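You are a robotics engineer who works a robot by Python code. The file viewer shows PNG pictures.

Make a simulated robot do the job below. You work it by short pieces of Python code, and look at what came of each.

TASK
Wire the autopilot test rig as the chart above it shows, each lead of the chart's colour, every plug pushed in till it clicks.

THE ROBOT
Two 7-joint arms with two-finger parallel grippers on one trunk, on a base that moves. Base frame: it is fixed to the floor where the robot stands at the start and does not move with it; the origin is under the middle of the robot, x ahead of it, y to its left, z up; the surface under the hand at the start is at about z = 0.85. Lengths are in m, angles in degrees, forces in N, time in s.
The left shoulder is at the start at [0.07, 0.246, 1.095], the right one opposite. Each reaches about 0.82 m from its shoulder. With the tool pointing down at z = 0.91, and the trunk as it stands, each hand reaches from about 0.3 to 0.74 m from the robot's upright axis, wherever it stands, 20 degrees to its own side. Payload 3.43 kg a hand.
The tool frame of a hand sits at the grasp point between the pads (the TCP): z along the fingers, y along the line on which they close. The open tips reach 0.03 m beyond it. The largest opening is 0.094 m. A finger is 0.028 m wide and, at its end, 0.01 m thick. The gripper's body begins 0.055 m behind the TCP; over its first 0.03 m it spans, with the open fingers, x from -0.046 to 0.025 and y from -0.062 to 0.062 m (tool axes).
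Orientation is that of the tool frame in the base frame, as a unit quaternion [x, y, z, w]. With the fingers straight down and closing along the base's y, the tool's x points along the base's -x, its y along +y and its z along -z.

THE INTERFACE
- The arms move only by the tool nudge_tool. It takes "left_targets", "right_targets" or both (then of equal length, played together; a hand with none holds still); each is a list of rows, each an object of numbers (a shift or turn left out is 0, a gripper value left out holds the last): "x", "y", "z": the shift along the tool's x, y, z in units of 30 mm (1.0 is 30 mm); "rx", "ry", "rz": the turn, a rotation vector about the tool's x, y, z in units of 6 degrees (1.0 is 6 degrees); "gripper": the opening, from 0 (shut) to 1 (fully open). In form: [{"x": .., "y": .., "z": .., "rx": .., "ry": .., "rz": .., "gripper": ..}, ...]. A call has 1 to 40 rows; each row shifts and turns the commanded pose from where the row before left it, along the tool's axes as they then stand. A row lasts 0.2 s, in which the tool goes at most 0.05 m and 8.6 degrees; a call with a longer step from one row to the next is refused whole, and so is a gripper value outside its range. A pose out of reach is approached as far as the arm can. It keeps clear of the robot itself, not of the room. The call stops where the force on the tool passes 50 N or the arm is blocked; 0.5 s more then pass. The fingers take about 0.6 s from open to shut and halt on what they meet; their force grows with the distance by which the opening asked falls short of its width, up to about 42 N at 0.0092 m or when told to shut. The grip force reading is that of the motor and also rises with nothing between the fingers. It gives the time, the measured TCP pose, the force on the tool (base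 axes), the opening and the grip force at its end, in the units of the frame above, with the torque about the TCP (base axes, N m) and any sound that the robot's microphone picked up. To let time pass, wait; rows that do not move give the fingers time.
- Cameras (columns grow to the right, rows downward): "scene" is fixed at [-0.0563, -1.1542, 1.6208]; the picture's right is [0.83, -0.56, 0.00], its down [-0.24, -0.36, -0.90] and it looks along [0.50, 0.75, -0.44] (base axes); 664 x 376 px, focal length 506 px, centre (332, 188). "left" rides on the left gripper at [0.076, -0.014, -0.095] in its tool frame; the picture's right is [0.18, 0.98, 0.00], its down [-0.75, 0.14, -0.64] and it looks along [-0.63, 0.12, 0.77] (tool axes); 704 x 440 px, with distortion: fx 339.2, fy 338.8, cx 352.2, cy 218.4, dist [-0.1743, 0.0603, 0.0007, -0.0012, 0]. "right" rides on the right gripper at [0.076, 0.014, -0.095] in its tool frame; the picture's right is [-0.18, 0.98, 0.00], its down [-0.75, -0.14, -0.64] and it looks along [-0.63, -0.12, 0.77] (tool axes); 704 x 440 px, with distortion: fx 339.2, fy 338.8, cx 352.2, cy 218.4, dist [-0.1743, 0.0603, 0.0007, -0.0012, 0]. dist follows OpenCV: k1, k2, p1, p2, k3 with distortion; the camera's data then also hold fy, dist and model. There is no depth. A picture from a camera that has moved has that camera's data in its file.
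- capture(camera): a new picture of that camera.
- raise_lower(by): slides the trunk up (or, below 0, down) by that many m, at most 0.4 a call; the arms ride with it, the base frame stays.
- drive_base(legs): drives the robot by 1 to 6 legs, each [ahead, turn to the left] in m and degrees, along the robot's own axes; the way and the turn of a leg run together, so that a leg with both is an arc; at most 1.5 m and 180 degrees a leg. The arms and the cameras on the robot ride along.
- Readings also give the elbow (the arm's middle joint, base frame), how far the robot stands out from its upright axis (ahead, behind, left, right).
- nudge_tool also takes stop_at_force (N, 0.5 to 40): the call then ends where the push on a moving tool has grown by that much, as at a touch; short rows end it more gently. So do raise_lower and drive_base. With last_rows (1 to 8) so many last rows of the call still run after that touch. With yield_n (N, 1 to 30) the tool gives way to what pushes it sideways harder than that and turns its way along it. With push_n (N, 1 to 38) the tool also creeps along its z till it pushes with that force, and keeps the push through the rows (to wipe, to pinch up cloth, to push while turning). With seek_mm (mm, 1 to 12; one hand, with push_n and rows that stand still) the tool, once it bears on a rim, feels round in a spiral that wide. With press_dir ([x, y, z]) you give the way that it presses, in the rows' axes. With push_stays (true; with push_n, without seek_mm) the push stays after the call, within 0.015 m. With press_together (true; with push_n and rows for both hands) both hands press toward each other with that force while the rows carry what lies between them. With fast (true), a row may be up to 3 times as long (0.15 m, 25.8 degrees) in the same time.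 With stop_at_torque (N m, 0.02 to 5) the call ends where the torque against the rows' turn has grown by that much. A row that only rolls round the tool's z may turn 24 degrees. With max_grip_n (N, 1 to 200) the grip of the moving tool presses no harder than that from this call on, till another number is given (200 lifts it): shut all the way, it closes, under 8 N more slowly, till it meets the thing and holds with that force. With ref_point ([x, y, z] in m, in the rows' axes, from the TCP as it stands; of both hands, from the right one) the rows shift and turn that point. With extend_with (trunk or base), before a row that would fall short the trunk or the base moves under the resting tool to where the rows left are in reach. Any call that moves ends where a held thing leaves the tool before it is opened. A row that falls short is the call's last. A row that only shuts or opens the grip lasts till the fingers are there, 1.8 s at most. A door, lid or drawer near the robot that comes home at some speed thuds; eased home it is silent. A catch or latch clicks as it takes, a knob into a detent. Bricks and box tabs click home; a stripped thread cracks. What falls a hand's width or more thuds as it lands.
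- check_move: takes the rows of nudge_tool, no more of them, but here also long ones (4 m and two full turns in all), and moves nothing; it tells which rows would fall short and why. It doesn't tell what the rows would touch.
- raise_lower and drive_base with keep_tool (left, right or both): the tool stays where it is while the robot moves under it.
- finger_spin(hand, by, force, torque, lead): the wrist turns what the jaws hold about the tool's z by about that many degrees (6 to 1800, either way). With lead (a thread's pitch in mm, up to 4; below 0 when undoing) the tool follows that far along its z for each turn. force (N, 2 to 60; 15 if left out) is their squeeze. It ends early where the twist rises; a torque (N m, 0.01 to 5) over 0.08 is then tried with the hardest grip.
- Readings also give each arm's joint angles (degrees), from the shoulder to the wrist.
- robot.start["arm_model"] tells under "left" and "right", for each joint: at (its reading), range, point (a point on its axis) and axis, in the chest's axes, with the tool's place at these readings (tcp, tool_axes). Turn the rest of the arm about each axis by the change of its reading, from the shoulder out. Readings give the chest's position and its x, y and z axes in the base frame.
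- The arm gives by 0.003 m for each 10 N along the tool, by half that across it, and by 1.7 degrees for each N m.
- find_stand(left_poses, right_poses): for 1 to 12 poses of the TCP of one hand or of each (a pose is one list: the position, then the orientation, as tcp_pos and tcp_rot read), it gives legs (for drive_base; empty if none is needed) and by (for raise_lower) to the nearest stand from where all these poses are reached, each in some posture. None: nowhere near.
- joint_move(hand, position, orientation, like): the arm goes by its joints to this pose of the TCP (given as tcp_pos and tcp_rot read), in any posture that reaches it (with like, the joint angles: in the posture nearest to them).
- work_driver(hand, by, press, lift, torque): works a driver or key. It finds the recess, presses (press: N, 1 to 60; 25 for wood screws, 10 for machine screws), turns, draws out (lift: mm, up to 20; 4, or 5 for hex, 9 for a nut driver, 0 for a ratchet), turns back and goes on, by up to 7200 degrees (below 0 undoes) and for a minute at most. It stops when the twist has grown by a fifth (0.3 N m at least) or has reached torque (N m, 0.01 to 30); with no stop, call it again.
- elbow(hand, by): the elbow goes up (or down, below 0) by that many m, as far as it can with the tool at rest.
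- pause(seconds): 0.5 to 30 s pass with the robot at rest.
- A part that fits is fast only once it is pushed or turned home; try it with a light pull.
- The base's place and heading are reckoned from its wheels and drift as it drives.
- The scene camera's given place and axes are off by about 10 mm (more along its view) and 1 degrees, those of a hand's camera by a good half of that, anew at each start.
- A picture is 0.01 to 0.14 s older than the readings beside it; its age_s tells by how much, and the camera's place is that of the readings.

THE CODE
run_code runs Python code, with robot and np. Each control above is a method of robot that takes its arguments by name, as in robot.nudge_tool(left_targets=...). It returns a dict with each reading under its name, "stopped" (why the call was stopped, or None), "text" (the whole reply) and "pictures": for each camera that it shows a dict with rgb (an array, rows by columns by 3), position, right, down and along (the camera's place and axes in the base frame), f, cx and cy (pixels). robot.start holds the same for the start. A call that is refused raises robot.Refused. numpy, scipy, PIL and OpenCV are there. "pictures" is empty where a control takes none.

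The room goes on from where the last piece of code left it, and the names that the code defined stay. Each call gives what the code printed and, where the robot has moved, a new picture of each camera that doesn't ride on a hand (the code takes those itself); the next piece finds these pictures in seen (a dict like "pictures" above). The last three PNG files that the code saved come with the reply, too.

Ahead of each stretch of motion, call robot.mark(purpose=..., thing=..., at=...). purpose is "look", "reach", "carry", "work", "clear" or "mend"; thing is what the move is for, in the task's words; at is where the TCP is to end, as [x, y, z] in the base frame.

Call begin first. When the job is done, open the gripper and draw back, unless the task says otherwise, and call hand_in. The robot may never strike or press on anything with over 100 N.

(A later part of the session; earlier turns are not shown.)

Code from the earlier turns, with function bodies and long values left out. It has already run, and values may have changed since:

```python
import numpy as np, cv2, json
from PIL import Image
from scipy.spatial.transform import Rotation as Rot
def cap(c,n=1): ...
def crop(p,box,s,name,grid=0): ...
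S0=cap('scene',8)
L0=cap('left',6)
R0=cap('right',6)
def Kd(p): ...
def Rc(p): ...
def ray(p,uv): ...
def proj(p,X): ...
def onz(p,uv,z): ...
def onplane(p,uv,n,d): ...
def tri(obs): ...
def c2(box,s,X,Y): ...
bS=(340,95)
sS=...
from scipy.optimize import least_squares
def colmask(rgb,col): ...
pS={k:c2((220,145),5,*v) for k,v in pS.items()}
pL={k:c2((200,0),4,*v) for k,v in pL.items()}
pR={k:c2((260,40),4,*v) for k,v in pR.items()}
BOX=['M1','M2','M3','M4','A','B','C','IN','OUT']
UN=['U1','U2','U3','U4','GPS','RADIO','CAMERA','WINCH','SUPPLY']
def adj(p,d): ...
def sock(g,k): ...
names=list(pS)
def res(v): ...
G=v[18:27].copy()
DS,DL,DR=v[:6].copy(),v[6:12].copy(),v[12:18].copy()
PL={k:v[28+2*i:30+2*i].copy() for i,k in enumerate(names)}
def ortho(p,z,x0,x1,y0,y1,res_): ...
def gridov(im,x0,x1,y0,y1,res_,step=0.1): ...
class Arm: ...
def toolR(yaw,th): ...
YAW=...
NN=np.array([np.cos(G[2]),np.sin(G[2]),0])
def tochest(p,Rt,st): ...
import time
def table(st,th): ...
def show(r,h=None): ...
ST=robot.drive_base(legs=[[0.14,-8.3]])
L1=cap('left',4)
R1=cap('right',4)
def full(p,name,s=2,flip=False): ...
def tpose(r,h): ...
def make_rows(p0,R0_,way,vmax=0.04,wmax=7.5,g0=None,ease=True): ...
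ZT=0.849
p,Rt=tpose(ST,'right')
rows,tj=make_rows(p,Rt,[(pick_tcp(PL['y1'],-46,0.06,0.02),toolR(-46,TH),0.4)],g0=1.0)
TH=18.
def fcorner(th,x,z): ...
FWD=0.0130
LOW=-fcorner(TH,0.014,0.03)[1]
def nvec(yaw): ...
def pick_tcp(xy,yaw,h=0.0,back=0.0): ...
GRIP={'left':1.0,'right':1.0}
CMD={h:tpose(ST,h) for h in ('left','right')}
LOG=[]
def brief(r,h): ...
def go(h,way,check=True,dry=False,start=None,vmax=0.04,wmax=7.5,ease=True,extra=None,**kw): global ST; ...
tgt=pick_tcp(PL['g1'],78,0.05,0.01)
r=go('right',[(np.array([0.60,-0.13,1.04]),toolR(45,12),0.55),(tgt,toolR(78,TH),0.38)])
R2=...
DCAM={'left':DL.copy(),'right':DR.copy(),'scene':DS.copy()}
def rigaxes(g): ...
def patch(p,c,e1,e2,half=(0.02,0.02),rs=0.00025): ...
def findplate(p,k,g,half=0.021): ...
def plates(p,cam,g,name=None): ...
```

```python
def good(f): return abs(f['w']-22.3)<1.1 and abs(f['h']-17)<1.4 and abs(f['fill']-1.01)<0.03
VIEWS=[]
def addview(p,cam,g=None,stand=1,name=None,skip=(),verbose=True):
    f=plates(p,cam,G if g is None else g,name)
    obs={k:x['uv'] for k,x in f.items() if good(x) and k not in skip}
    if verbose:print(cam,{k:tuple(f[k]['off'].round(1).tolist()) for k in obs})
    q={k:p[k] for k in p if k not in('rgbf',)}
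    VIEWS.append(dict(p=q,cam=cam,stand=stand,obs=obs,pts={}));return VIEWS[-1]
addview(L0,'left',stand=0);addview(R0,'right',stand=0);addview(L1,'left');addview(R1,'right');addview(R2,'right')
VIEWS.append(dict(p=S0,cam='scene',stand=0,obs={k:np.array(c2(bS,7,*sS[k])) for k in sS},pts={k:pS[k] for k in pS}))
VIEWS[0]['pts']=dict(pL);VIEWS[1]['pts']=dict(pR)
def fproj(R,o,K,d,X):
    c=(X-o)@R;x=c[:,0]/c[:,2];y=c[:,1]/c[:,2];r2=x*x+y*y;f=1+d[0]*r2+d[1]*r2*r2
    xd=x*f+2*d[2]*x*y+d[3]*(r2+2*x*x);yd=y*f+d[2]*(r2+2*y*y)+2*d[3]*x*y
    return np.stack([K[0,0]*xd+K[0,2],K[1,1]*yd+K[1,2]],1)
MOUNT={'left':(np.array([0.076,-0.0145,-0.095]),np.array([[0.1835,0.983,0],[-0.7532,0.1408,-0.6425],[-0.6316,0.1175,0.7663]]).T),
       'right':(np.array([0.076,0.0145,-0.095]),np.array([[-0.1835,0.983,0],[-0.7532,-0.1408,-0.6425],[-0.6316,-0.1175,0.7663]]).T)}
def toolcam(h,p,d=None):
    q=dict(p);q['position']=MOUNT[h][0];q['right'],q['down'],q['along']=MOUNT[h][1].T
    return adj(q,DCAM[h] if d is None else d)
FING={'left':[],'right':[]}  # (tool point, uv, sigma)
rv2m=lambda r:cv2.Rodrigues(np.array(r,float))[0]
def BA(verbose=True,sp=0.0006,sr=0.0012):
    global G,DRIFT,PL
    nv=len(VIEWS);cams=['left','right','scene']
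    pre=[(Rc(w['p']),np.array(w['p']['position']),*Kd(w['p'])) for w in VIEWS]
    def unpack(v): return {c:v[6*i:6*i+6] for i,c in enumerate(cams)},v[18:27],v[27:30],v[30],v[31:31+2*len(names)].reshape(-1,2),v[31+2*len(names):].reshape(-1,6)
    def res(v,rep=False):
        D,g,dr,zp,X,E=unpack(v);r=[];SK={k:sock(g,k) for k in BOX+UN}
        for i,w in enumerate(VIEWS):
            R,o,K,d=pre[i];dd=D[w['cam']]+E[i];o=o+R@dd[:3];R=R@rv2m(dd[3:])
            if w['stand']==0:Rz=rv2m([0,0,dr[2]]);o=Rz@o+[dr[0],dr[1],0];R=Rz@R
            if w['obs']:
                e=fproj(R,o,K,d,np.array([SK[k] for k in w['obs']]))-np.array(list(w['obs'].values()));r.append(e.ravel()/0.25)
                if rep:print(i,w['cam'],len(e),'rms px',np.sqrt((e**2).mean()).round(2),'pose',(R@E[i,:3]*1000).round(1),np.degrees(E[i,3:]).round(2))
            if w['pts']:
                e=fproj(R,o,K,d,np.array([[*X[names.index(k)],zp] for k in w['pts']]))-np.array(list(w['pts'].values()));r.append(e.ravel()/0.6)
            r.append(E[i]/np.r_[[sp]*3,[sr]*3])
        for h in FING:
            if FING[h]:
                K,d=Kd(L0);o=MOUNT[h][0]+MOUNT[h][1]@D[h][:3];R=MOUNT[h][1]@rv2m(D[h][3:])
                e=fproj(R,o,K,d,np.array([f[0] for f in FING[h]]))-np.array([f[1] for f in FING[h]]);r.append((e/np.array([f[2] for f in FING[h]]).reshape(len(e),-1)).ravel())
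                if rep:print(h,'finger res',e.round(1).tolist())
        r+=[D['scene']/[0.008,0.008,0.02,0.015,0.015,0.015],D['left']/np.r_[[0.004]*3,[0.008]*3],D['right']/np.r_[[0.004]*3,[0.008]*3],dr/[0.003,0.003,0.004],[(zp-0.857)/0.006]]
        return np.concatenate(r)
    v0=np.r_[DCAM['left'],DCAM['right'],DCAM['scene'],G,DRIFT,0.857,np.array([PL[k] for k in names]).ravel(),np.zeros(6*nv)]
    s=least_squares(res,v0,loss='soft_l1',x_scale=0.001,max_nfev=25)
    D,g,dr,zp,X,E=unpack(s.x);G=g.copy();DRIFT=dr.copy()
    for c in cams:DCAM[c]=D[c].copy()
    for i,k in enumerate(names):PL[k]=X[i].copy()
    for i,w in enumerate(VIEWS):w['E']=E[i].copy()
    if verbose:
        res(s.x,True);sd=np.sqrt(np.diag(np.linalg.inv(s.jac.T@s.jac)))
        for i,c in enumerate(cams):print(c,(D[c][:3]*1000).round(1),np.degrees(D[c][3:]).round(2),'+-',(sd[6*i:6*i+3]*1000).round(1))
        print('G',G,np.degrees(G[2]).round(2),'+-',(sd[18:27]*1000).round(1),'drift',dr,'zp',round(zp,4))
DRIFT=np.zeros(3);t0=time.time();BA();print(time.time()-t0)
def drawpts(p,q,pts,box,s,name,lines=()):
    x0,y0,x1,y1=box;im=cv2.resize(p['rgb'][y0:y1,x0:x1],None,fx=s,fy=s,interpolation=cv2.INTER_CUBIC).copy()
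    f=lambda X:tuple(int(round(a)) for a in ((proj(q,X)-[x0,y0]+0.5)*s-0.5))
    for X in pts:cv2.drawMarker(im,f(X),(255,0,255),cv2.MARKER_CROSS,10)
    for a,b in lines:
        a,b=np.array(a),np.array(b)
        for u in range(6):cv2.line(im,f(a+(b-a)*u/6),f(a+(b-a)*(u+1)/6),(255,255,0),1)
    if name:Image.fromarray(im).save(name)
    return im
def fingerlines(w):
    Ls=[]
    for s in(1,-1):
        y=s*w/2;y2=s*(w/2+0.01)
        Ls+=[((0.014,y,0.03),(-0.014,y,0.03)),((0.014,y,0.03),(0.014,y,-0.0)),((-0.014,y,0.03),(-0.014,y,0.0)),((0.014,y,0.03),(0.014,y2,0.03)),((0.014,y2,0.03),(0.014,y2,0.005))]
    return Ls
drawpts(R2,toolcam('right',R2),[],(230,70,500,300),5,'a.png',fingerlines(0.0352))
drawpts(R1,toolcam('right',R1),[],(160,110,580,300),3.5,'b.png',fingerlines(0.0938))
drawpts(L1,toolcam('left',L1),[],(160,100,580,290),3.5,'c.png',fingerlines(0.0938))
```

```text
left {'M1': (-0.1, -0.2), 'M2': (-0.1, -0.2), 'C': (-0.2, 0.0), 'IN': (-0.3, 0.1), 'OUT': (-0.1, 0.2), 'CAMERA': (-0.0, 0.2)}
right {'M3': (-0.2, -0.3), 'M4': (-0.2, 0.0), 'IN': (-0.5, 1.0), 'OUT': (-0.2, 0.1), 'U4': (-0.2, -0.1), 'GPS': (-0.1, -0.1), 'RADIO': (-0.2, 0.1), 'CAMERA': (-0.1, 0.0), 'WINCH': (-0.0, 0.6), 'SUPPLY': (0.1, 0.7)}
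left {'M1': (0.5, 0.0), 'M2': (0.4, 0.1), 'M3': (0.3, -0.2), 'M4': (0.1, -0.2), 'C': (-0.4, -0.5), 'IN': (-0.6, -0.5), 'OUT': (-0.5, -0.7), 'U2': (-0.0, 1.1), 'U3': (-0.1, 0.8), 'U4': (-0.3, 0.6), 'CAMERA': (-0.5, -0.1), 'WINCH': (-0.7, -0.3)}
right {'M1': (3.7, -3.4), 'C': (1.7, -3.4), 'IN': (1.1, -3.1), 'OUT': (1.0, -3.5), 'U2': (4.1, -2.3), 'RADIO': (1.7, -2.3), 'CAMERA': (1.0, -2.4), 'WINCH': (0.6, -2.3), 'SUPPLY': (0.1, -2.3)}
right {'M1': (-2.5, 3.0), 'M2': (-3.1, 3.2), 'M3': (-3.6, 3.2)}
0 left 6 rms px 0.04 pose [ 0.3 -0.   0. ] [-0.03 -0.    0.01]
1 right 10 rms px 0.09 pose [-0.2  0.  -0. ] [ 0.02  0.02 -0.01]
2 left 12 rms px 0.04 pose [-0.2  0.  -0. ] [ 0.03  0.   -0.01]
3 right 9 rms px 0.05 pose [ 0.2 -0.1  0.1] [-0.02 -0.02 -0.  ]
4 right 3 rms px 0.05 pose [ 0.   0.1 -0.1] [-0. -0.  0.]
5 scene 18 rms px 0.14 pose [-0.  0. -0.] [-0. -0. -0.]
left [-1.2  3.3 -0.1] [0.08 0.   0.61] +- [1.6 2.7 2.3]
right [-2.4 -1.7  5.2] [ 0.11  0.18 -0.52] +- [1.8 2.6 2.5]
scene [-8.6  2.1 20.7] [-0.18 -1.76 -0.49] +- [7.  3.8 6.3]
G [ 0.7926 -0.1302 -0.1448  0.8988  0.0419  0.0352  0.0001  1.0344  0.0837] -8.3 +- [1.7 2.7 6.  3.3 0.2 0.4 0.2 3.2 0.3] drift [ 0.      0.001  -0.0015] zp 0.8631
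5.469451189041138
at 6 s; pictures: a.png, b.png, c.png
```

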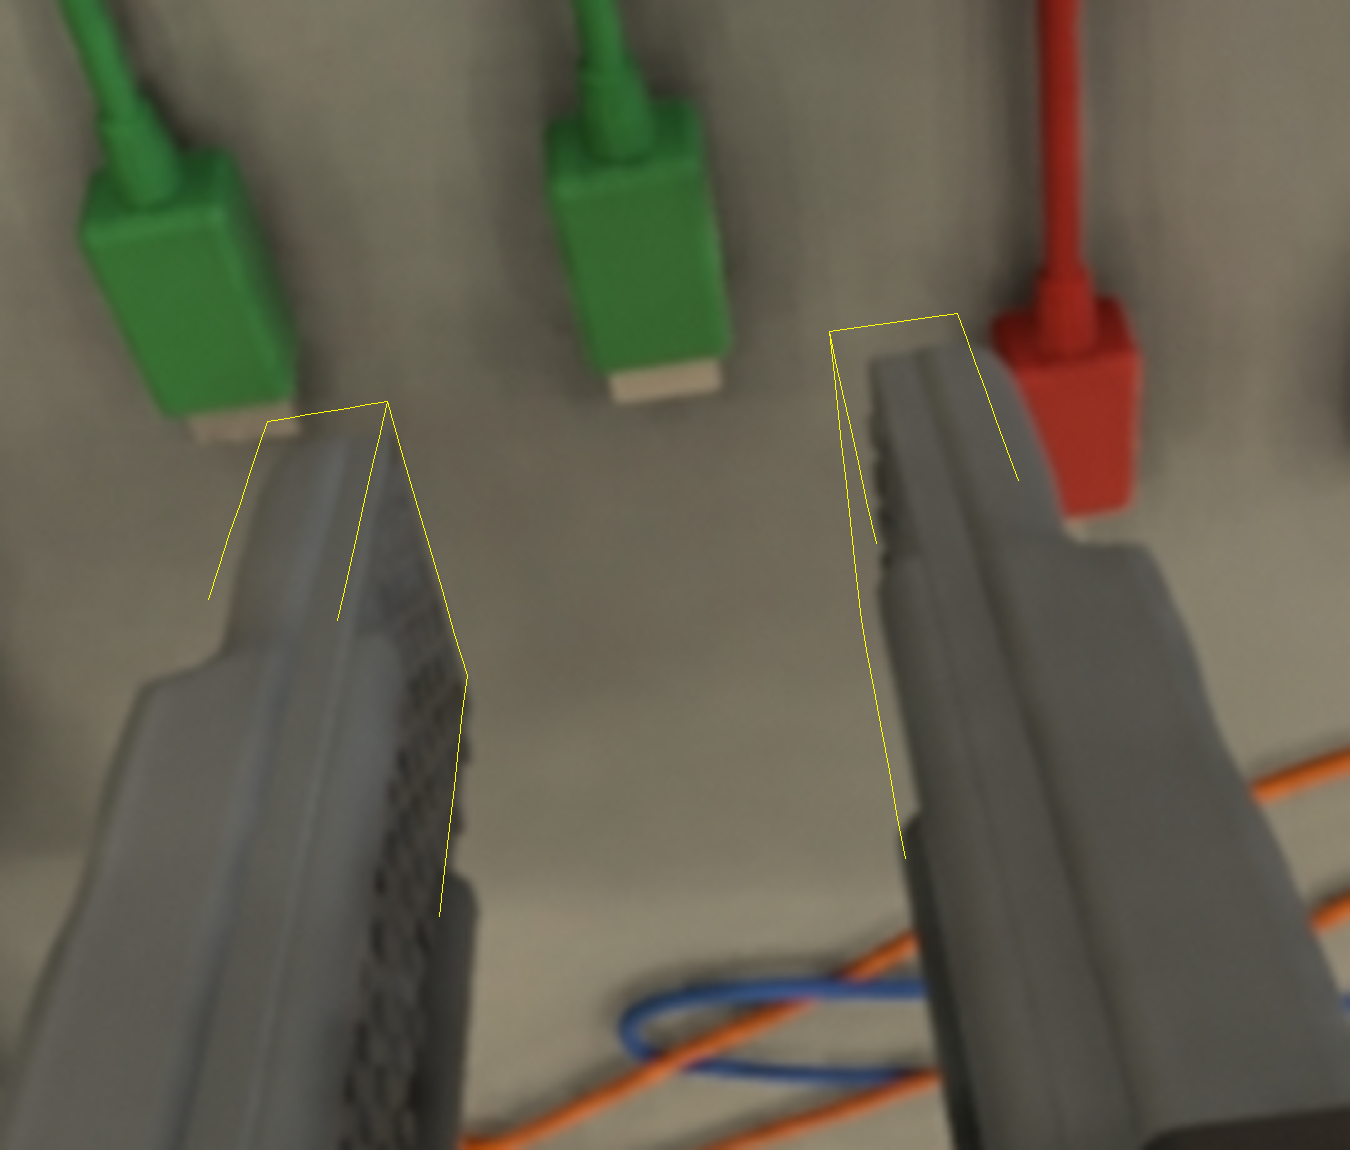

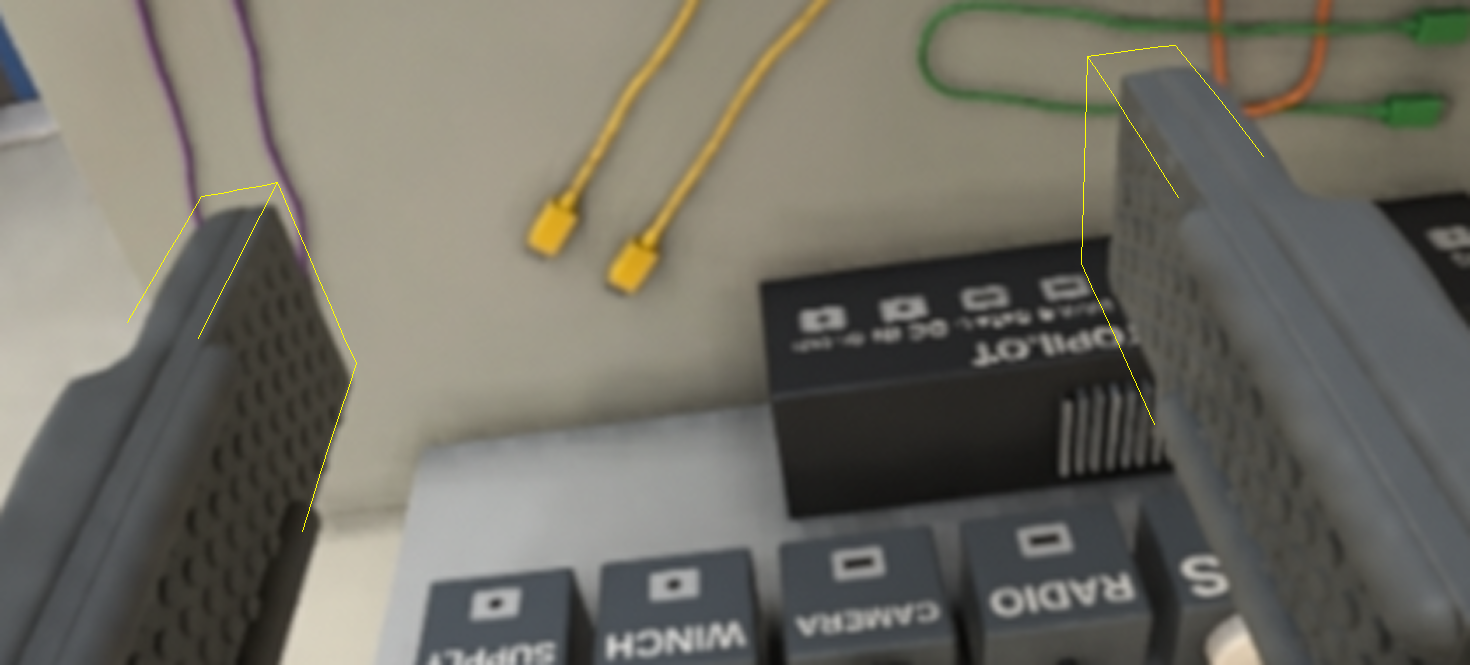

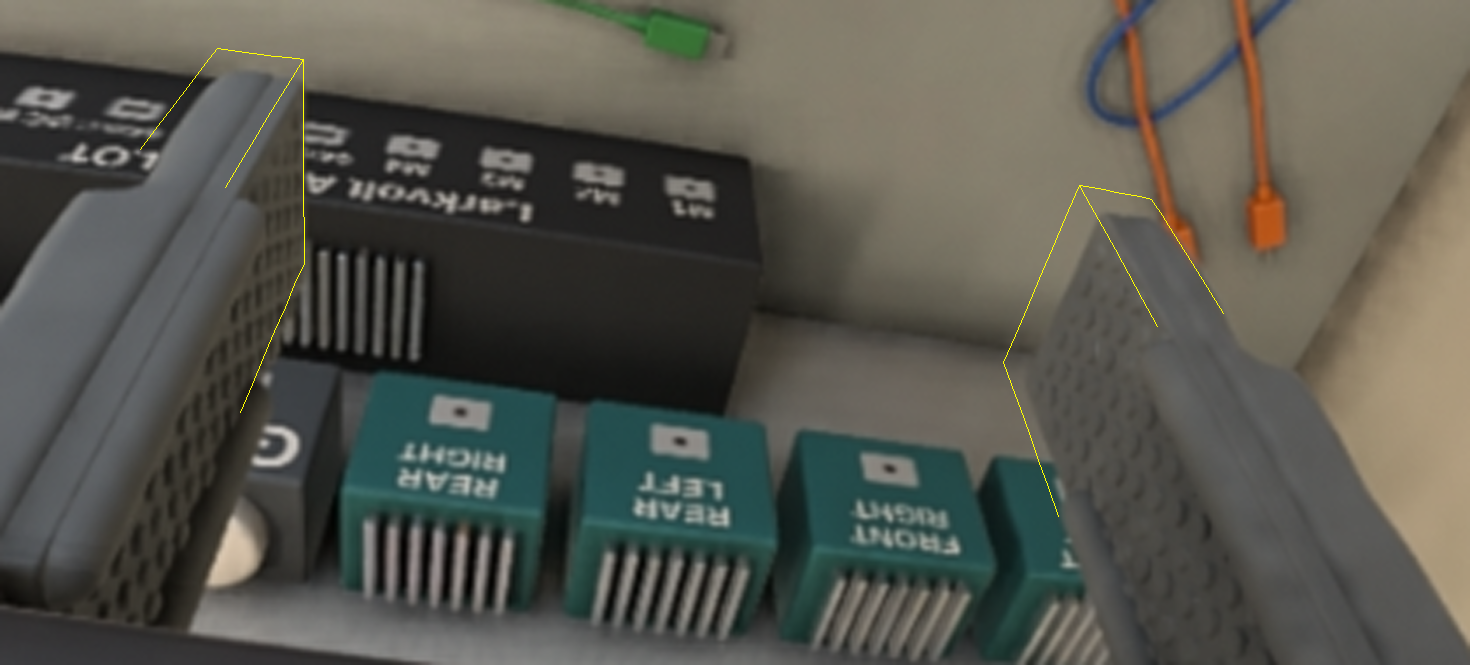

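```python
FOBS=[('right',0.0352,-1,'A',c2((230,70),5,393,436)),('right',0.0352,-1,'B',c2((230,70),5,468,680)),('right',0.0352,1,'A',c2((230,70),5,868,357)),
('right',0.0938,-1,'A',c2((160,110),3.5,274,208)),('right',0.0938,-1,'B',c2((160,110),3.5,356,378)),('right',0.0938,1,'A',c2((160,110),3.5,1123,78)),('right',0.0938,1,'B',c2((160,110),3.5,1110,272)),
('left',0.0938,-1,'A',c2((160,100),3.5,304,80)),('left',0.0938,-1,'B',c2((160,100),3.5,304,270)),('left',0.0938,1,'A',c2((160,100),3.5,1103,214)),('left',0.0938,1,'B',c2((160,100),3.5,1025,378))]
FG=np.array([0.0005,0.0135,0.029])
def BA(verbose=True,sp=0.0006,sr=0.0012):
    global G,DRIFT,PL,FG,ZP
    nv=len(VIEWS);cams=['left','right','scene']
    pre=[(Rc(w['p']),np.array(w['p']['position']),*Kd(w['p'])) for w in VIEWS];n0=34+2*len(names)
    def unpack(v): return {c:v[6*i:6*i+6] for i,c in enumerate(cams)},v[18:27],v[27:30],v[30],v[31:34],v[34:n0].reshape(-1,2),v[n0:].reshape(-1,6)
    def res(v,rep=False):
        D,g,dr,zp,fg,X,E=unpack(v);r=[];SK={k:sock(g,k) for k in BOX+UN}
        for i,w in enumerate(VIEWS):
            R,o,K,d=pre[i];dd=D[w['cam']]+E[i];o=o+R@dd[:3];R=R@rv2m(dd[3:])
            if w['stand']==0:Rz=rv2m([0,0,dr[2]]);o=Rz@o+[dr[0],dr[1],0];R=Rz@R
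            if w['obs']:
                e=fproj(R,o,K,d,np.array([SK[k] for k in w['obs']]))-np.array(list(w['obs'].values()));r.append(e.ravel()/0.2)
                if rep:print(i,w['cam'],len(e),'rms px',np.sqrt((e**2).mean()).round(2),'pose',(R@E[i,:3]*1000).round(1),np.degrees(E[i,3:]).round(2))
            if w['pts']:
                e=fproj(R,o,K,d,np.array([[*X[names.index(k)],zp] for k in w['pts']]))-np.array(list(w['pts'].values()));r.append(e.ravel()/0.6)
            r.append(E[i]/np.r_[[sp]*3,[sr]*3])
        K,d=Kd(L0)
        for h in('left','right'):
            o=MOUNT[h][0]+MOUNT[h][1]@D[h][:3];R=MOUNT[h][1]@rv2m(D[h][3:]);F=[f for f in FOBS if f[0]==h]
            e=fproj(R,o,K,d,np.array([[fg[1]*(1 if f[3]=='A' else -1),f[2]*(f[1]/2+fg[0]),fg[2]] for f in F]))-np.array([f[4] for f in F]);r.append((e/[0.7,1.2]).ravel())
            if rep:print(h,'finger res',e.round(1).tolist())
        r+=[(fg-[0.0003,0.0135,0.029])/0.0009,D['scene']/[0.008,0.008,0.02,0.015,0.015,0.015],D['left']/np.r_[[0.004]*3,[0.008]*3],D['right']/np.r_[[0.004]*3,[0.008]*3],dr/[0.003,0.003,0.004],[(zp-ZP0[0])/ZP0[1]]]
        return np.concatenate(r)
    v0=np.r_[DCAM['left'],DCAM['right'],DCAM['scene'],G,DRIFT,0.857,FG,np.array([PL[k] for k in names]).ravel(),np.concatenate([w.get('E',np.zeros(6)) for w in VIEWS])]
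    s=least_squares(res,v0,loss='soft_l1',x_scale=0.001,max_nfev=15)
    D,g,dr,zp,fg,X,E=unpack(s.x);G=g.copy();DRIFT=dr.copy();FG=fg.copy();ZP=zp
    for c in cams:DCAM[c]=D[c].copy()
    for i,k in enumerate(names):PL[k]=X[i].copy()
    for i,w in enumerate(VIEWS):w['E']=E[i].copy()
    if verbose:
        res(s.x,True);sd=np.sqrt(np.diag(np.linalg.inv(s.jac.T@s.jac)))
        for i,c in enumerate(cams):print(c,(D[c][:3]*1000).round(1),np.degrees(D[c][3:]).round(2),'+-',(sd[6*i:6*i+3]*1000).round(1))
        print('G',G,np.degrees(G[2]).round(2),'+-',(sd[18:27]*1000).round(1),'drift',dr,'zp',round(zp,4),'fg',fg*1000)
ZP0=(0.857,0.006);BA()
CH={'green':(-0.5,1,-0.5),'red':(1,-0.7,-0.3),'orange':(1,-0.2,-0.8),'yellow':(0.6,0.4,-1),'blue':(-0.8,-0.2,1),'purple':(0.3,-1,0.7)}
def score(rgb,col):
    f=rgb.astype(np.float32);return (f@np.array(CH[col],np.float32))/(f.sum(2)/3+40)
from scipy import ndimage as ni
def boxpts(c,Rp,dim):
    return np.array([c+Rp@(np.array([a,b,e])*dim/2) for a in(1,-1) for b in(1,-1) for e in(1,-1)])
def edgefit(q,col,pose_fn,x0,sig,iters=(10,6,3,2),name=None,s=5,skipfn=None,sc=None):
    """pose_fn(x)->(centre,R,dim). fits the body's silhouette"""
    sc=cv2.GaussianBlur(score(q['rgb'],col),(0,0),0.6) if sc is None else sc
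    K,d=Kd(q);Rq=Rc(q);o=np.array(q['position']);x=np.array(x0,float);x0=x.copy()
    for rng in iters:
        c,Rp,dim=pose_fn(x);Pn=boxpts(c,Rp,dim);uv=fproj(Rq,o,K,d,Pn)
        hull=cv2.convexHull(uv.astype(np.float32),returnPoints=False).ravel();cen=uv.mean(0);S_=[]
        ins=ni.map_coordinates(sc,[[cen[1]],[cen[0]]],order=1)[0]
        for i,j in zip(hull,np.roll(hull,-1)):
            e=uv[j]-uv[i];Ln=np.linalg.norm(e)
            if Ln<5:continue
            nn=np.array([e[1],-e[0]])/Ln
            if nn@(uv[i]-cen)<0:nn=-nn
            for u in np.linspace(0.15,0.85,max(2,int(Ln/3))):
                m=uv[i]+e*u;X=Pn[i]+(Pn[j]-Pn[i])*u;loc=Rp.T@(X-c)
                if loc[0]<-dim[0]/2+1e-4 and abs(loc[1])<0.0048 and (o-c)@Rp[:,0]<0:continue
                if skipfn and skipfn(loc):continue
                ts=np.arange(-rng-1,rng+1.01,0.25);pr=ni.map_coordinates(sc,[m[1]+nn[1]*ts,m[0]+nn[0]*ts],order=1)
                gd=-np.gradient(pr);k=int(np.argmax(gd[2:-2]))+2
                if pr[max(0,k-8)]-pr[min(len(pr)-1,k+8)]<0.3*ins:continue
                w=np.clip(gd[max(0,k-5):k+6],0,None)**2;t=(ts[max(0,k-5):k+6]*w).sum()/w.sum()
                S_.append((i,j,u,nn,m+nn*t))
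        if len(S_)<6:print('few edge points');break
        I=np.array([a[0] for a in S_]);J=np.array([a[1] for a in S_]);U=np.array([a[2] for a in S_])[:,None];N_=np.array([a[3] for a in S_]);M_=np.array([a[4] for a in S_])
        def rf(x):
            Pn=boxpts(*pose_fn(x));return np.r_[((fproj(Rq,o,K,d,Pn[I]*(1-U)+Pn[J]*U)-M_)*N_).sum(1)/0.5,(x-x0)/sig]
        so=least_squares(rf,x,loss='cauchy',x_scale=sig);x=so.x
    c,Rp,dim=pose_fn(x);Pn=boxpts(c,Rp,dim);uv=fproj(Rq,o,K,d,Pn);cen=uv.mean(0).astype(int);hw=int(max(45,np.ptp(uv,axis=0).max()*0.95))
    box=(max(0,cen[0]-hw),max(0,cen[1]-hw),min(q['rgb'].shape[1],cen[0]+hw),min(q['rgb'].shape[0],cen[1]+hw));s=600/(2*hw)
    im=drawpts(q,q,[],box,s,None,[(Pn[i],Pn[j]) for i in range(8) for j in range(i) if bin(i^j).count('1')==1])
    for a in S_:cv2.circle(im,tuple(int(b) for b in((a[4]-box[:2]+0.5)*s-0.5)),2,(255,0,255),-1)
    if name:Image.fromarray(im).save(name)
    return x,float(np.median(np.abs(so.fun[:len(S_)]))*0.5),len(S_),im
Rz=lambda a:Rot.from_euler('z',a,degrees=True).as_matrix()
q=adj(R2,DCAM['right']+VIEWS[4]['E']);ims=[]
for k,col in(('g1','green'),('g2','green'),('r1','red')):
    fn=lambda x:(np.array([x[0],x[1],ZP-0.0005]),Rz(x[2]),x[3:6])
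    x,e,n_,im=edgefit(q,col,fn,[*PL[k],YAW[k],0.028,0.017,0.011],np.array([0.01,0.01,10,0.004,0.004,0.003]));print(k,PL[k],x,e,n_);ims.append(cv2.resize(im,(500,500)))
Image.fromarray(np.hstack(ims)).save('a.png')
```

```text
0 left 6 rms px 0.03 pose [ 0.3  0.1 -0. ] [-0.02  0.    0.02]
1 right 10 rms px 0.08 pose [-0.3 -0.1  0. ] [ 0.01  0.02 -0.01]
2 left 12 rms px 0.05 pose [-0.1  0.5  0. ] [0.01 0.01 0.01]
3 right 9 rms px 0.05 pose [ 0.5 -0.1  0.2] [-0.04 -0.01  0.  ]
4 right 3 rms px 0.06 pose [-0.4 -0.5 -0.2] [ 0.03  0.01 -0.  ]
5 scene 18 rms px 0.14 pose [-0.  0. -0.] [-0. -0. -0.]
left finger res [[-0.3, 0.3], [0.0, 0.9], [-0.4, -1.1], [0.6, -0.6]]
right finger res [[-0.1, -0.4], [0.1, 2.9], [0.5, 0.8], [1.0, -0.8], [-0.9, -0.3], [-0.8, -0.4], [-0.1, 0.3]]
left [-3.2  1.4  0. ] [-0.07  0.11  0.55] +- [0.4 0.8 1.1]
right [-4.2 -3.2  6.4] [ 0.01  0.23 -0.53] +- [0.3 0.8 1.2]
scene [-7.6  5.4 17.7] [-0.13 -1.74 -0.6 ] +- [4.2 2.6 3.1]
G [ 0.794  -0.1311 -0.1442  0.8966  0.042   0.0349  0.0001  1.0327  0.0839] -8.26 +- [0.9 0.8 2.7 1.5 0.1 0.3 0.1 1.4 0.2] drift [-0.0002  0.0012 -0.0015] zp 0.8605 fg [ 1.1119 13.2077 28.4382]
g1 [0.7134 0.0411] [ 0.7134  0.0395 77.9937  0.0251  0.0152  0.011 ] 0.10756762413637637 43
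g2 [0.7591 0.027 ] [ 0.7584  0.0259 75.6372  0.0259  0.0147  0.0105] 0.11800344393692382 43
r1 [0.6307 0.0963] [ 0.6311  0.0938 82.483   0.0258  0.0144  0.0105] 0.12189513037133619 35
at 6 s; pictures: a.png
```

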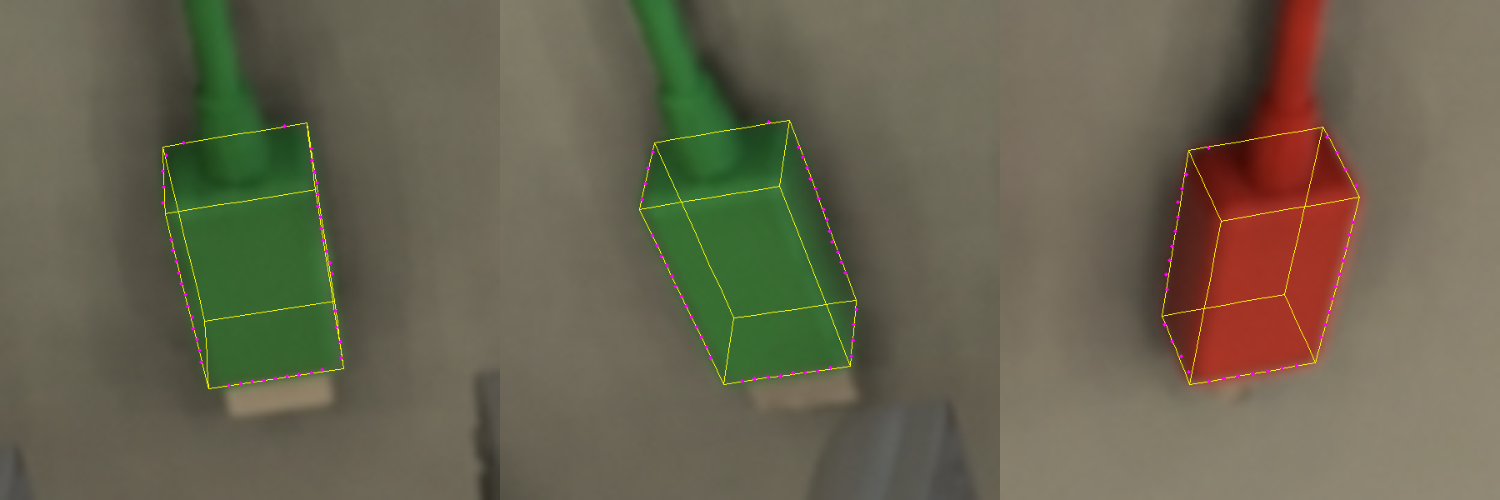

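```python
ZT=0.855
c=np.array([0.7134,0.0395]);yaw=78
tgt=pick_tcp(c,yaw,-0.008)
robot.mark(purpose='reach',thing='green lead, first plug',at=list(map(float,pick_tcp(c,yaw))))
r=go('right',[(pick_tcp(c,yaw,0.018),toolR(yaw,TH)),(tgt,toolR(yaw,TH))],vmax=0.004,stop_at_force=2.5,ease=False)
R3=cap('right',3);full(R3,'a.png')
print(R3['position'])
```

```text
14 rows; err mm [ 0.6 -1.4  2.7] deg [ 0.13 -0.28  0.2 ]
t 9.1 stop stopped in row 14 (right hand): the force on the tool changed by as much as was asked; the commanded pose now lies on the row's line, as far along as the tool got pos [0.7113, 0.0254, 0.8838] F [0.3, 0.7, 1.0] M [0.0, 0.0, 0.0] w 0.0352 gf 0.0 q [87.4, -0.4, 87.7, 58.7, -58.5, -83.5, -4.7] elb [0.4636, -0.2734, 1.0832] chest z 1.0983
   > right joints allow a turn about the tool's z of: [210.0, -170.0]
   > stopped in row 14 (right hand): the force on the tool changed by as much as was asked; the commanded pose now lies on the row's line, as far along as the tool got
[ 0.6761 -0.0702  0.9504]
at 9 s; pictures: scene, a.png
```

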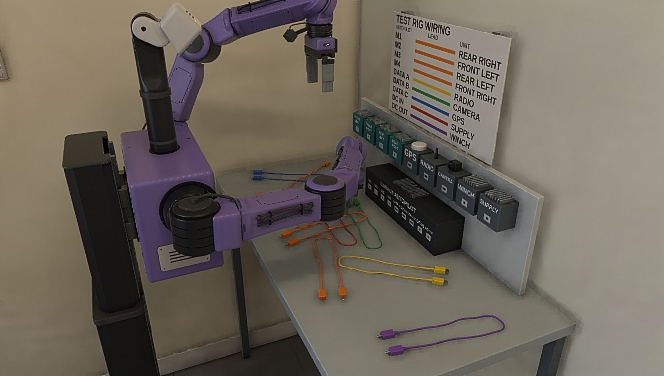

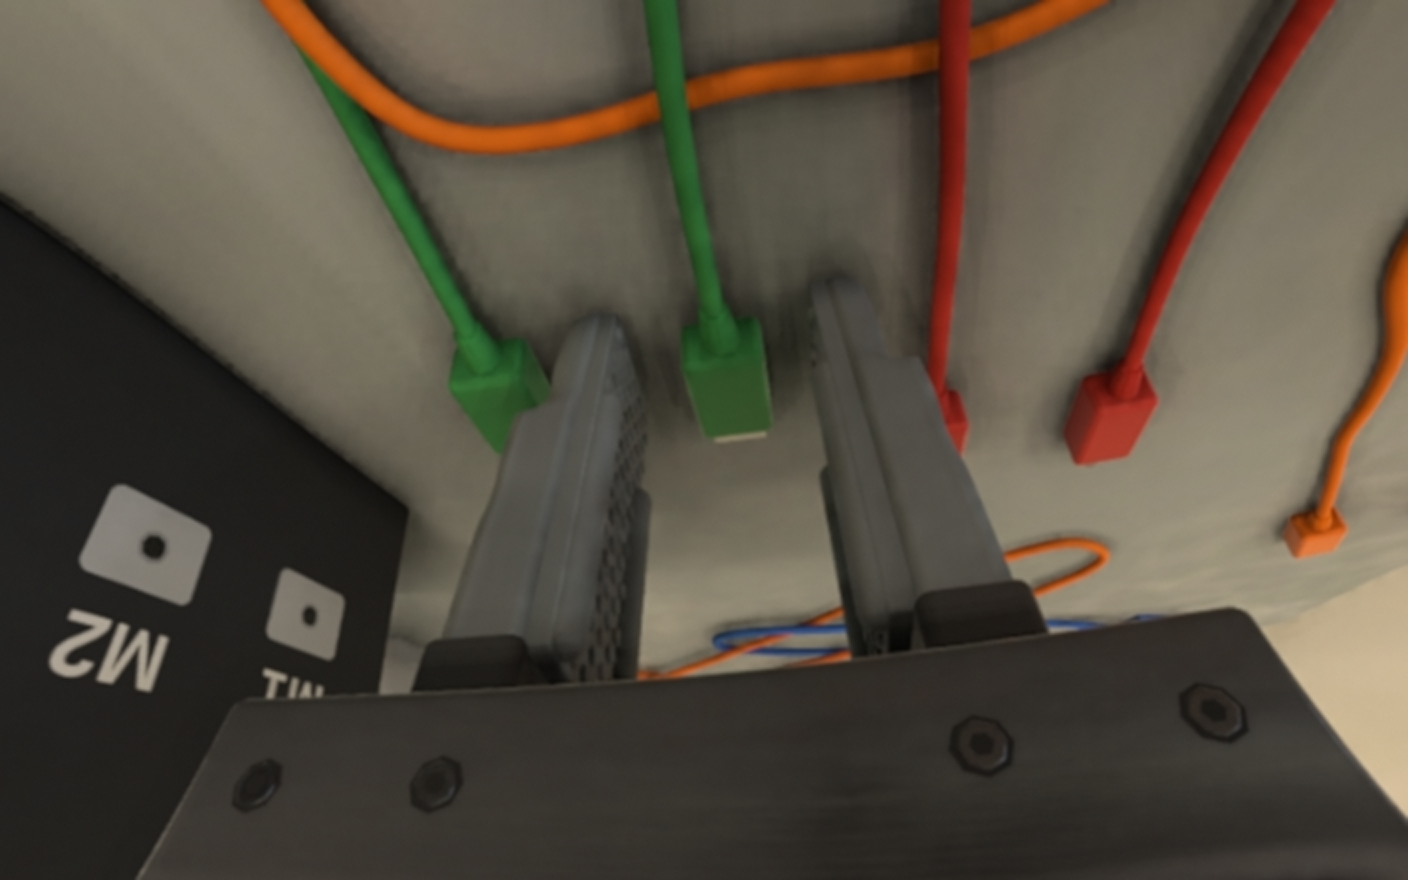

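```python
addview(R3,'right',name='b.png');BA()
qs=[adj(R2,DCAM['right']+VIEWS[4]['E']),adj(R3,DCAM['right']+VIEWS[6]['E'])]
for z in(0.854,0.856,0.858,0.860):
    for k,col in(('g1','green'),('r1','red')):
        for q in qs:
            fn=lambda x:(np.array([x[0],x[1],z]),Rz(x[2]),x[3:6])
            x,e,n_,im=edgefit(q,col,fn,[*(onz(q,proj(q,[*PL[k]-[0,0.002],0.86]),z)[:2]),YAW[k],0.026,0.015,0.011],np.array([0.01,0.01,10,0.004,0.004,0.003]));print(z,k,x,round(e,2),n_)
```

```text
right {'M1': (-0.4, 0.3), 'M2': (-0.1, 0.2)}
0 left 6 rms px 0.03 pose [ 0.3  0.1 -0. ] [-0.02  0.    0.02]
1 right 10 rms px 0.08 pose [-0.3 -0.1  0. ] [ 0.01  0.02 -0.01]
2 left 12 rms px 0.05 pose [-0.   0.5  0.1] [0.01 0.01 0.01]
3 right 9 rms px 0.05 pose [ 0.5 -0.   0.2] [-0.04 -0.02  0.01]
4 right 3 rms px 0.06 pose [-0.1 -0.4 -0.2] [ 0.03  0.   -0.  ]
5 scene 18 rms px 0.14 pose [-0.  0. -0.] [-0. -0. -0.]
6 right 2 rms px 0.04 pose [-0.3 -0.1 -0. ] [ 0.    0.01 -0.  ]
left finger res [[-0.3, 0.3], [0.0, 0.9], [-0.4, -1.2], [0.6, -0.6]]
right finger res [[-0.1, -0.3], [0.1, 2.9], [0.5, 0.8], [1.0, -0.8], [-0.9, -0.3], [-0.9, -0.4], [-0.1, 0.3]]
left [-3.2  1.4 -0.1] [-0.1   0.11  0.56] +- [0.4 0.8 1. ]
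right [-4.2 -3.2  6.3] [-0.    0.23 -0.52] +- [0.3 0.8 1.1]
scene [-8.   5.4 17.4] [-0.13 -1.72 -0.61] +- [4.2 2.6 2.8]
G [ 0.7943 -0.1311 -0.1445  0.8967  0.042   0.0348  0.      1.0328  0.0839] -8.28 +- [0.8 0.8 2.6 1.2 0.1 0.3 0.1 1.2 0.1] drift [-0.0002  0.0013 -0.0015] zp 0.8605 fg [ 1.1244 13.2153 28.3816]
0.854 g1 [ 0.7151  0.0445 78.0376  0.026   0.0158  0.0117] 0.11 43
0.854 g1 [ 0.7161  0.0473 77.0989  0.0283  0.0162  0.0103] 0.22 49
0.854 r1 [ 0.6292  0.1012 82.5391  0.0269  0.015   0.0111] 0.09 36
0.854 r1 [ 0.6284  0.1053 82.6176  0.0282  0.0153  0.0111] 0.1 40
0.856 g1 [ 0.7146  0.0429 78.0146  0.0257  0.0156  0.0115] 0.1 43
0.856 g1 [ 0.7153  0.0448 77.0488  0.0281  0.0158  0.0098] 0.22 49
0.856 r1 [ 0.6299  0.0988 82.6135  0.0265  0.0148  0.0109] 0.09 36
0.856 r1 [ 0.6296  0.1015 82.6828  0.0276  0.015   0.0108] 0.12 39
0.858 g1 [ 0.7141  0.0412 78.0599  0.0253  0.0154  0.0114] 0.11 43
0.858 g1 [ 0.7146  0.0422 77.0169  0.0274  0.0154  0.0096] 0.22 49
0.858 r1 [ 0.6306  0.0964 82.4098  0.0261  0.0146  0.0107] 0.11 36
0.858 r1 [ 0.6307  0.0976 82.5809  0.0269  0.0146  0.0106] 0.09 39
0.86 g1 [ 0.7136  0.0396 77.9861  0.025   0.0151  0.0111] 0.1 43
0.86 g1 [ 0.7138  0.0396 77.0587  0.0267  0.0151  0.0095] 0.2 49
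0.86 r1 [ 0.6313  0.094  82.5426  0.0258  0.0144  0.0104] 0.12 35
0.86 r1 [ 0.6319  0.0937 82.6576  0.0263  0.0143  0.0104] 0.06 40
at 9 s; pictures: b.png
```

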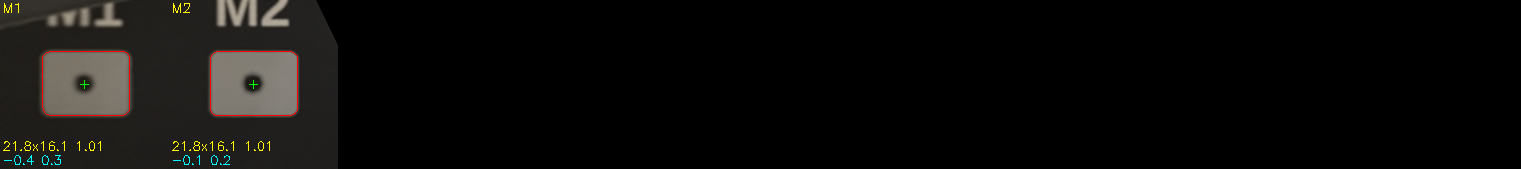

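```python
def nudge(h,rows,**kw):
    global ST
    ST=robot.nudge_tool(**{h+'_targets':rows},**kw)
    for rw in rows:
        if 'gripper' in rw:GRIP[h]=rw['gripper']
    brief(ST,h);return ST
def wrow(h,d,**kw):
    Rt=tpose(ST,h)[1];l=Rt.T@np.array(d,float)/0.03
    return dict(x=float(l[0]),y=float(l[1]),z=float(l[2]),**kw)
robot.mark(purpose='reach',thing='green lead, first plug',at=[0.711,0.026,0.8845])
nudge('right',[wrow('right',[0,0,0.0007],gripper=0.24),{'gripper':0.0}])
R4=cap('right',4);full(R4,'a.png')
q=adj(R4,DCAM['right']);print(R4['position'])
fn=lambda x:(np.array([x[0],x[1],0.860]),Rz(x[2]),x[3:6])
x,e,n_,im=edgefit(q,'green',fn,[0.7138,0.0396,78,0.026,0.015,0.0105],np.array([0.01,0.01,10,0.001,0.001,0.001]),name='b.png');print(x,e,n_)
```

```text
t 9.9 stop None pos [0.7094, 0.0258, 0.8839] F [0.3, -0.3, -0.6] M [0.02, 0.03, 0.01] w 0.0149 gf 42.2 q [87.7, -0.3, 87.5, 58.8, -58.5, -83.5, -4.1] elb [0.4653, -0.2722, 1.0833] chest z 1.0983
   > right joints allow a turn about the tool's z of: [210.0, -170.0]
[ 0.6742 -0.0697  0.9518]
[ 0.7144  0.0404 77.382   0.0261  0.014   0.0103] 0.19116342849862586 38
at 10 s; pictures: scene, a.png, b.png
```

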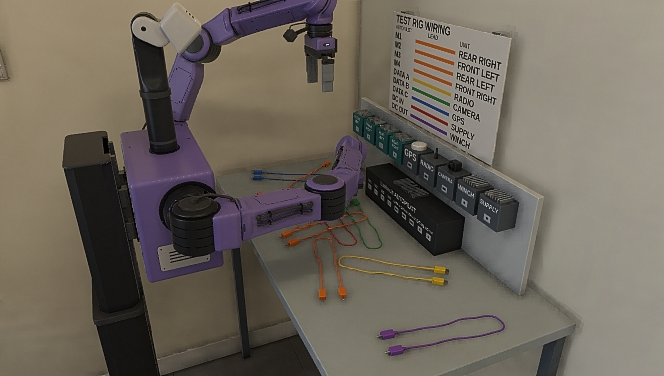

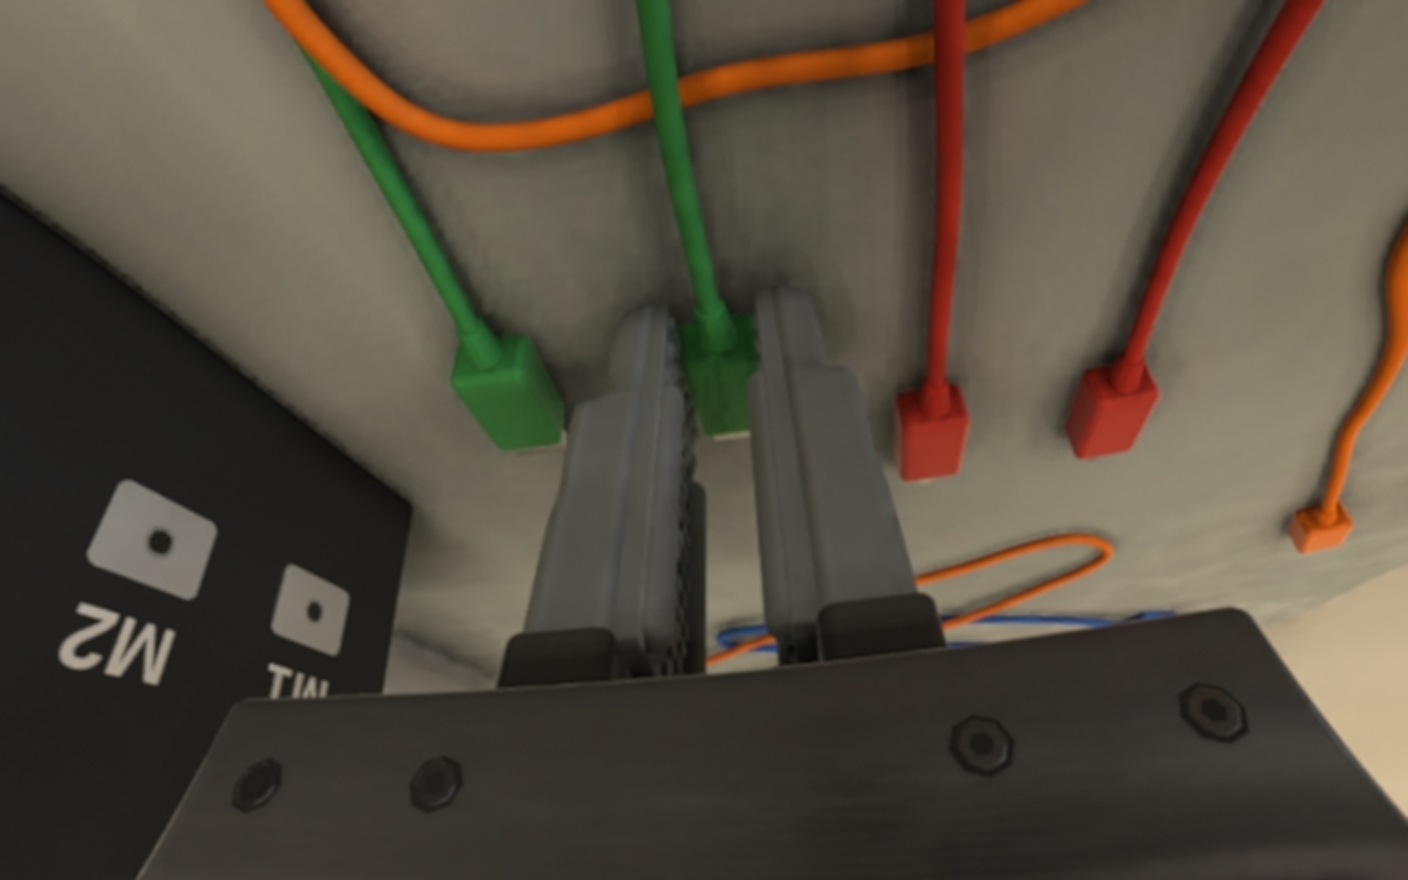

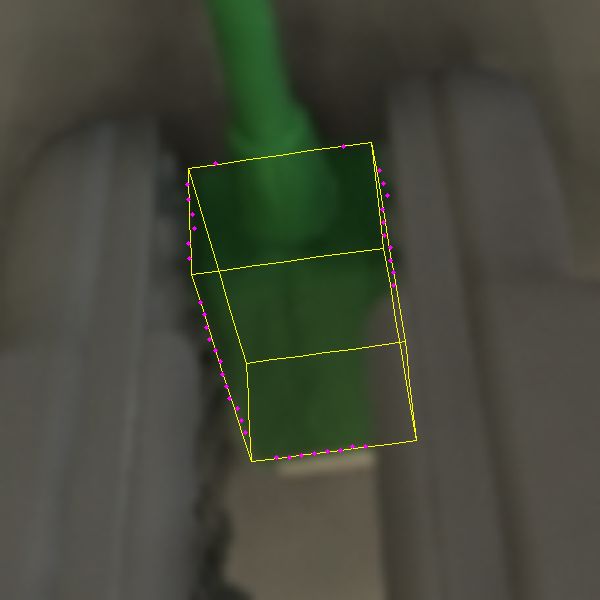

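```python
LV=toolR(0,TH)   # tool axes in the level frame (fwd,left,up)
def campose_tool(p,h,E=None):
    """tool pose implied by a picture's nominal camera pose"""
    q=p if E is None else adj(p,E)
    Rt=Rc(q)@np.linalg.inv(MOUNT[h][1]);u,_,vt=np.linalg.svd(Rt);Rt=u@vt
    return np.array(q['position'])-Rt@MOUNT[h][0],Rt
def meanpose(p,h):
    a,Ra=campose_tool(p,h);b,Rb=tpose(ST,h)
    return (a+b)/2,Rot.from_matrix([Ra,Rb]).mean().as_matrix()
def camat(h,p,pos,Rt):
    q=dict(p);q['position']=pos+Rt@MOUNT[h][0];q['right'],q['down'],q['along']=(Rt@MOUNT[h][1]).T;return q
DIM=np.array([0.026,0.015,0.0105]);ZPL=0.860
def inhand_on_table(h,p,col,name=None):
    pos,Rt=meanpose(p,h);q=adj(camat(h,p,pos,Rt),DCAM[h]);Lw=Rt@LV.T;yaw=np.degrees(np.arctan2(Lw[1,0],Lw[0,0]))
    c0=pos+Lw@[0.0145,0,-0.024]
    fn=lambda x:(np.array([x[0],x[1],ZPL]),Rz(x[2]),DIM)
    sg=1 if h=='right' else -1
    x,e,n_,im=edgefit(q,col,fn,[c0[0],c0[1],yaw],np.array([0.004,0.004,1.0]),iters=(8,4,2,2),name=name,skipfn=lambda l:abs(l[1])>0.0074 and l[1]*sg<0)
    loc=Lw.T@(np.array([x[0],x[1],ZPL])-pos);pitch=Rot.from_matrix(Lw.T@Rz(x[2])).as_rotvec()
    print('in hand (fwd,left,up) mm',(loc*1000).round(1),'rot',np.degrees(pitch).round(2),'res',round(e,2),n_)
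    return loc,pitch
INH={}
loc,rv=inhand_on_table('right',R4,'green','b.png');INH['right']=loc
def pre_tcp(k,h,gap):
    n,t=rigaxes(G);loc=INH[h]
    return sock(G,k)-n*(loc[0]+DIM[0]/2+gap)-t*loc[1]-np.array([0,0,loc[2]])
RY=np.degrees(G[2])
tgt=pre_tcp('B','right',0.024);p0=tpose(ST,'right')[0]
robot.mark(purpose='carry',thing='green lead, first plug to DATA B',at=list(map(float,tgt)))
r=go('right',[(p0+[-0.003,-0.008,0.035],toolR(74,TH)),(np.array([0.70,-0.10,0.94]),toolR(20,TH)),(tgt-NN*0.012,toolR(RY,TH)),(tgt,toolR(RY,TH))],vmax=0.03)
R5=cap('right',4);full(R5,'a.png')
```

```text
in hand (fwd,left,up) mm [ 13.1  -0.8 -24.6] rot [ 0.29  0.14 -1.15] res 0.19 21
14 rows; err mm [ 1.5  0.5 -1. ] deg [0.23 0.34 0.42]
t 13.3 stop None pos [0.7403, -0.1641, 0.9203] F [0.7, 0.0, 0.4] M [0.01, 0.04, -0.03] w 0.0149 gf 42.4 q [106.1, 20.0, 67.6, 79.2, -64.4, -79.1, 81.2] elb [0.4366, -0.3754, 1.1684] chest z 1.0987
   > right joints allow a turn about the tool's z of: [130.0, -260.0]
at 13 s; pictures: scene, b.png, a.png
```

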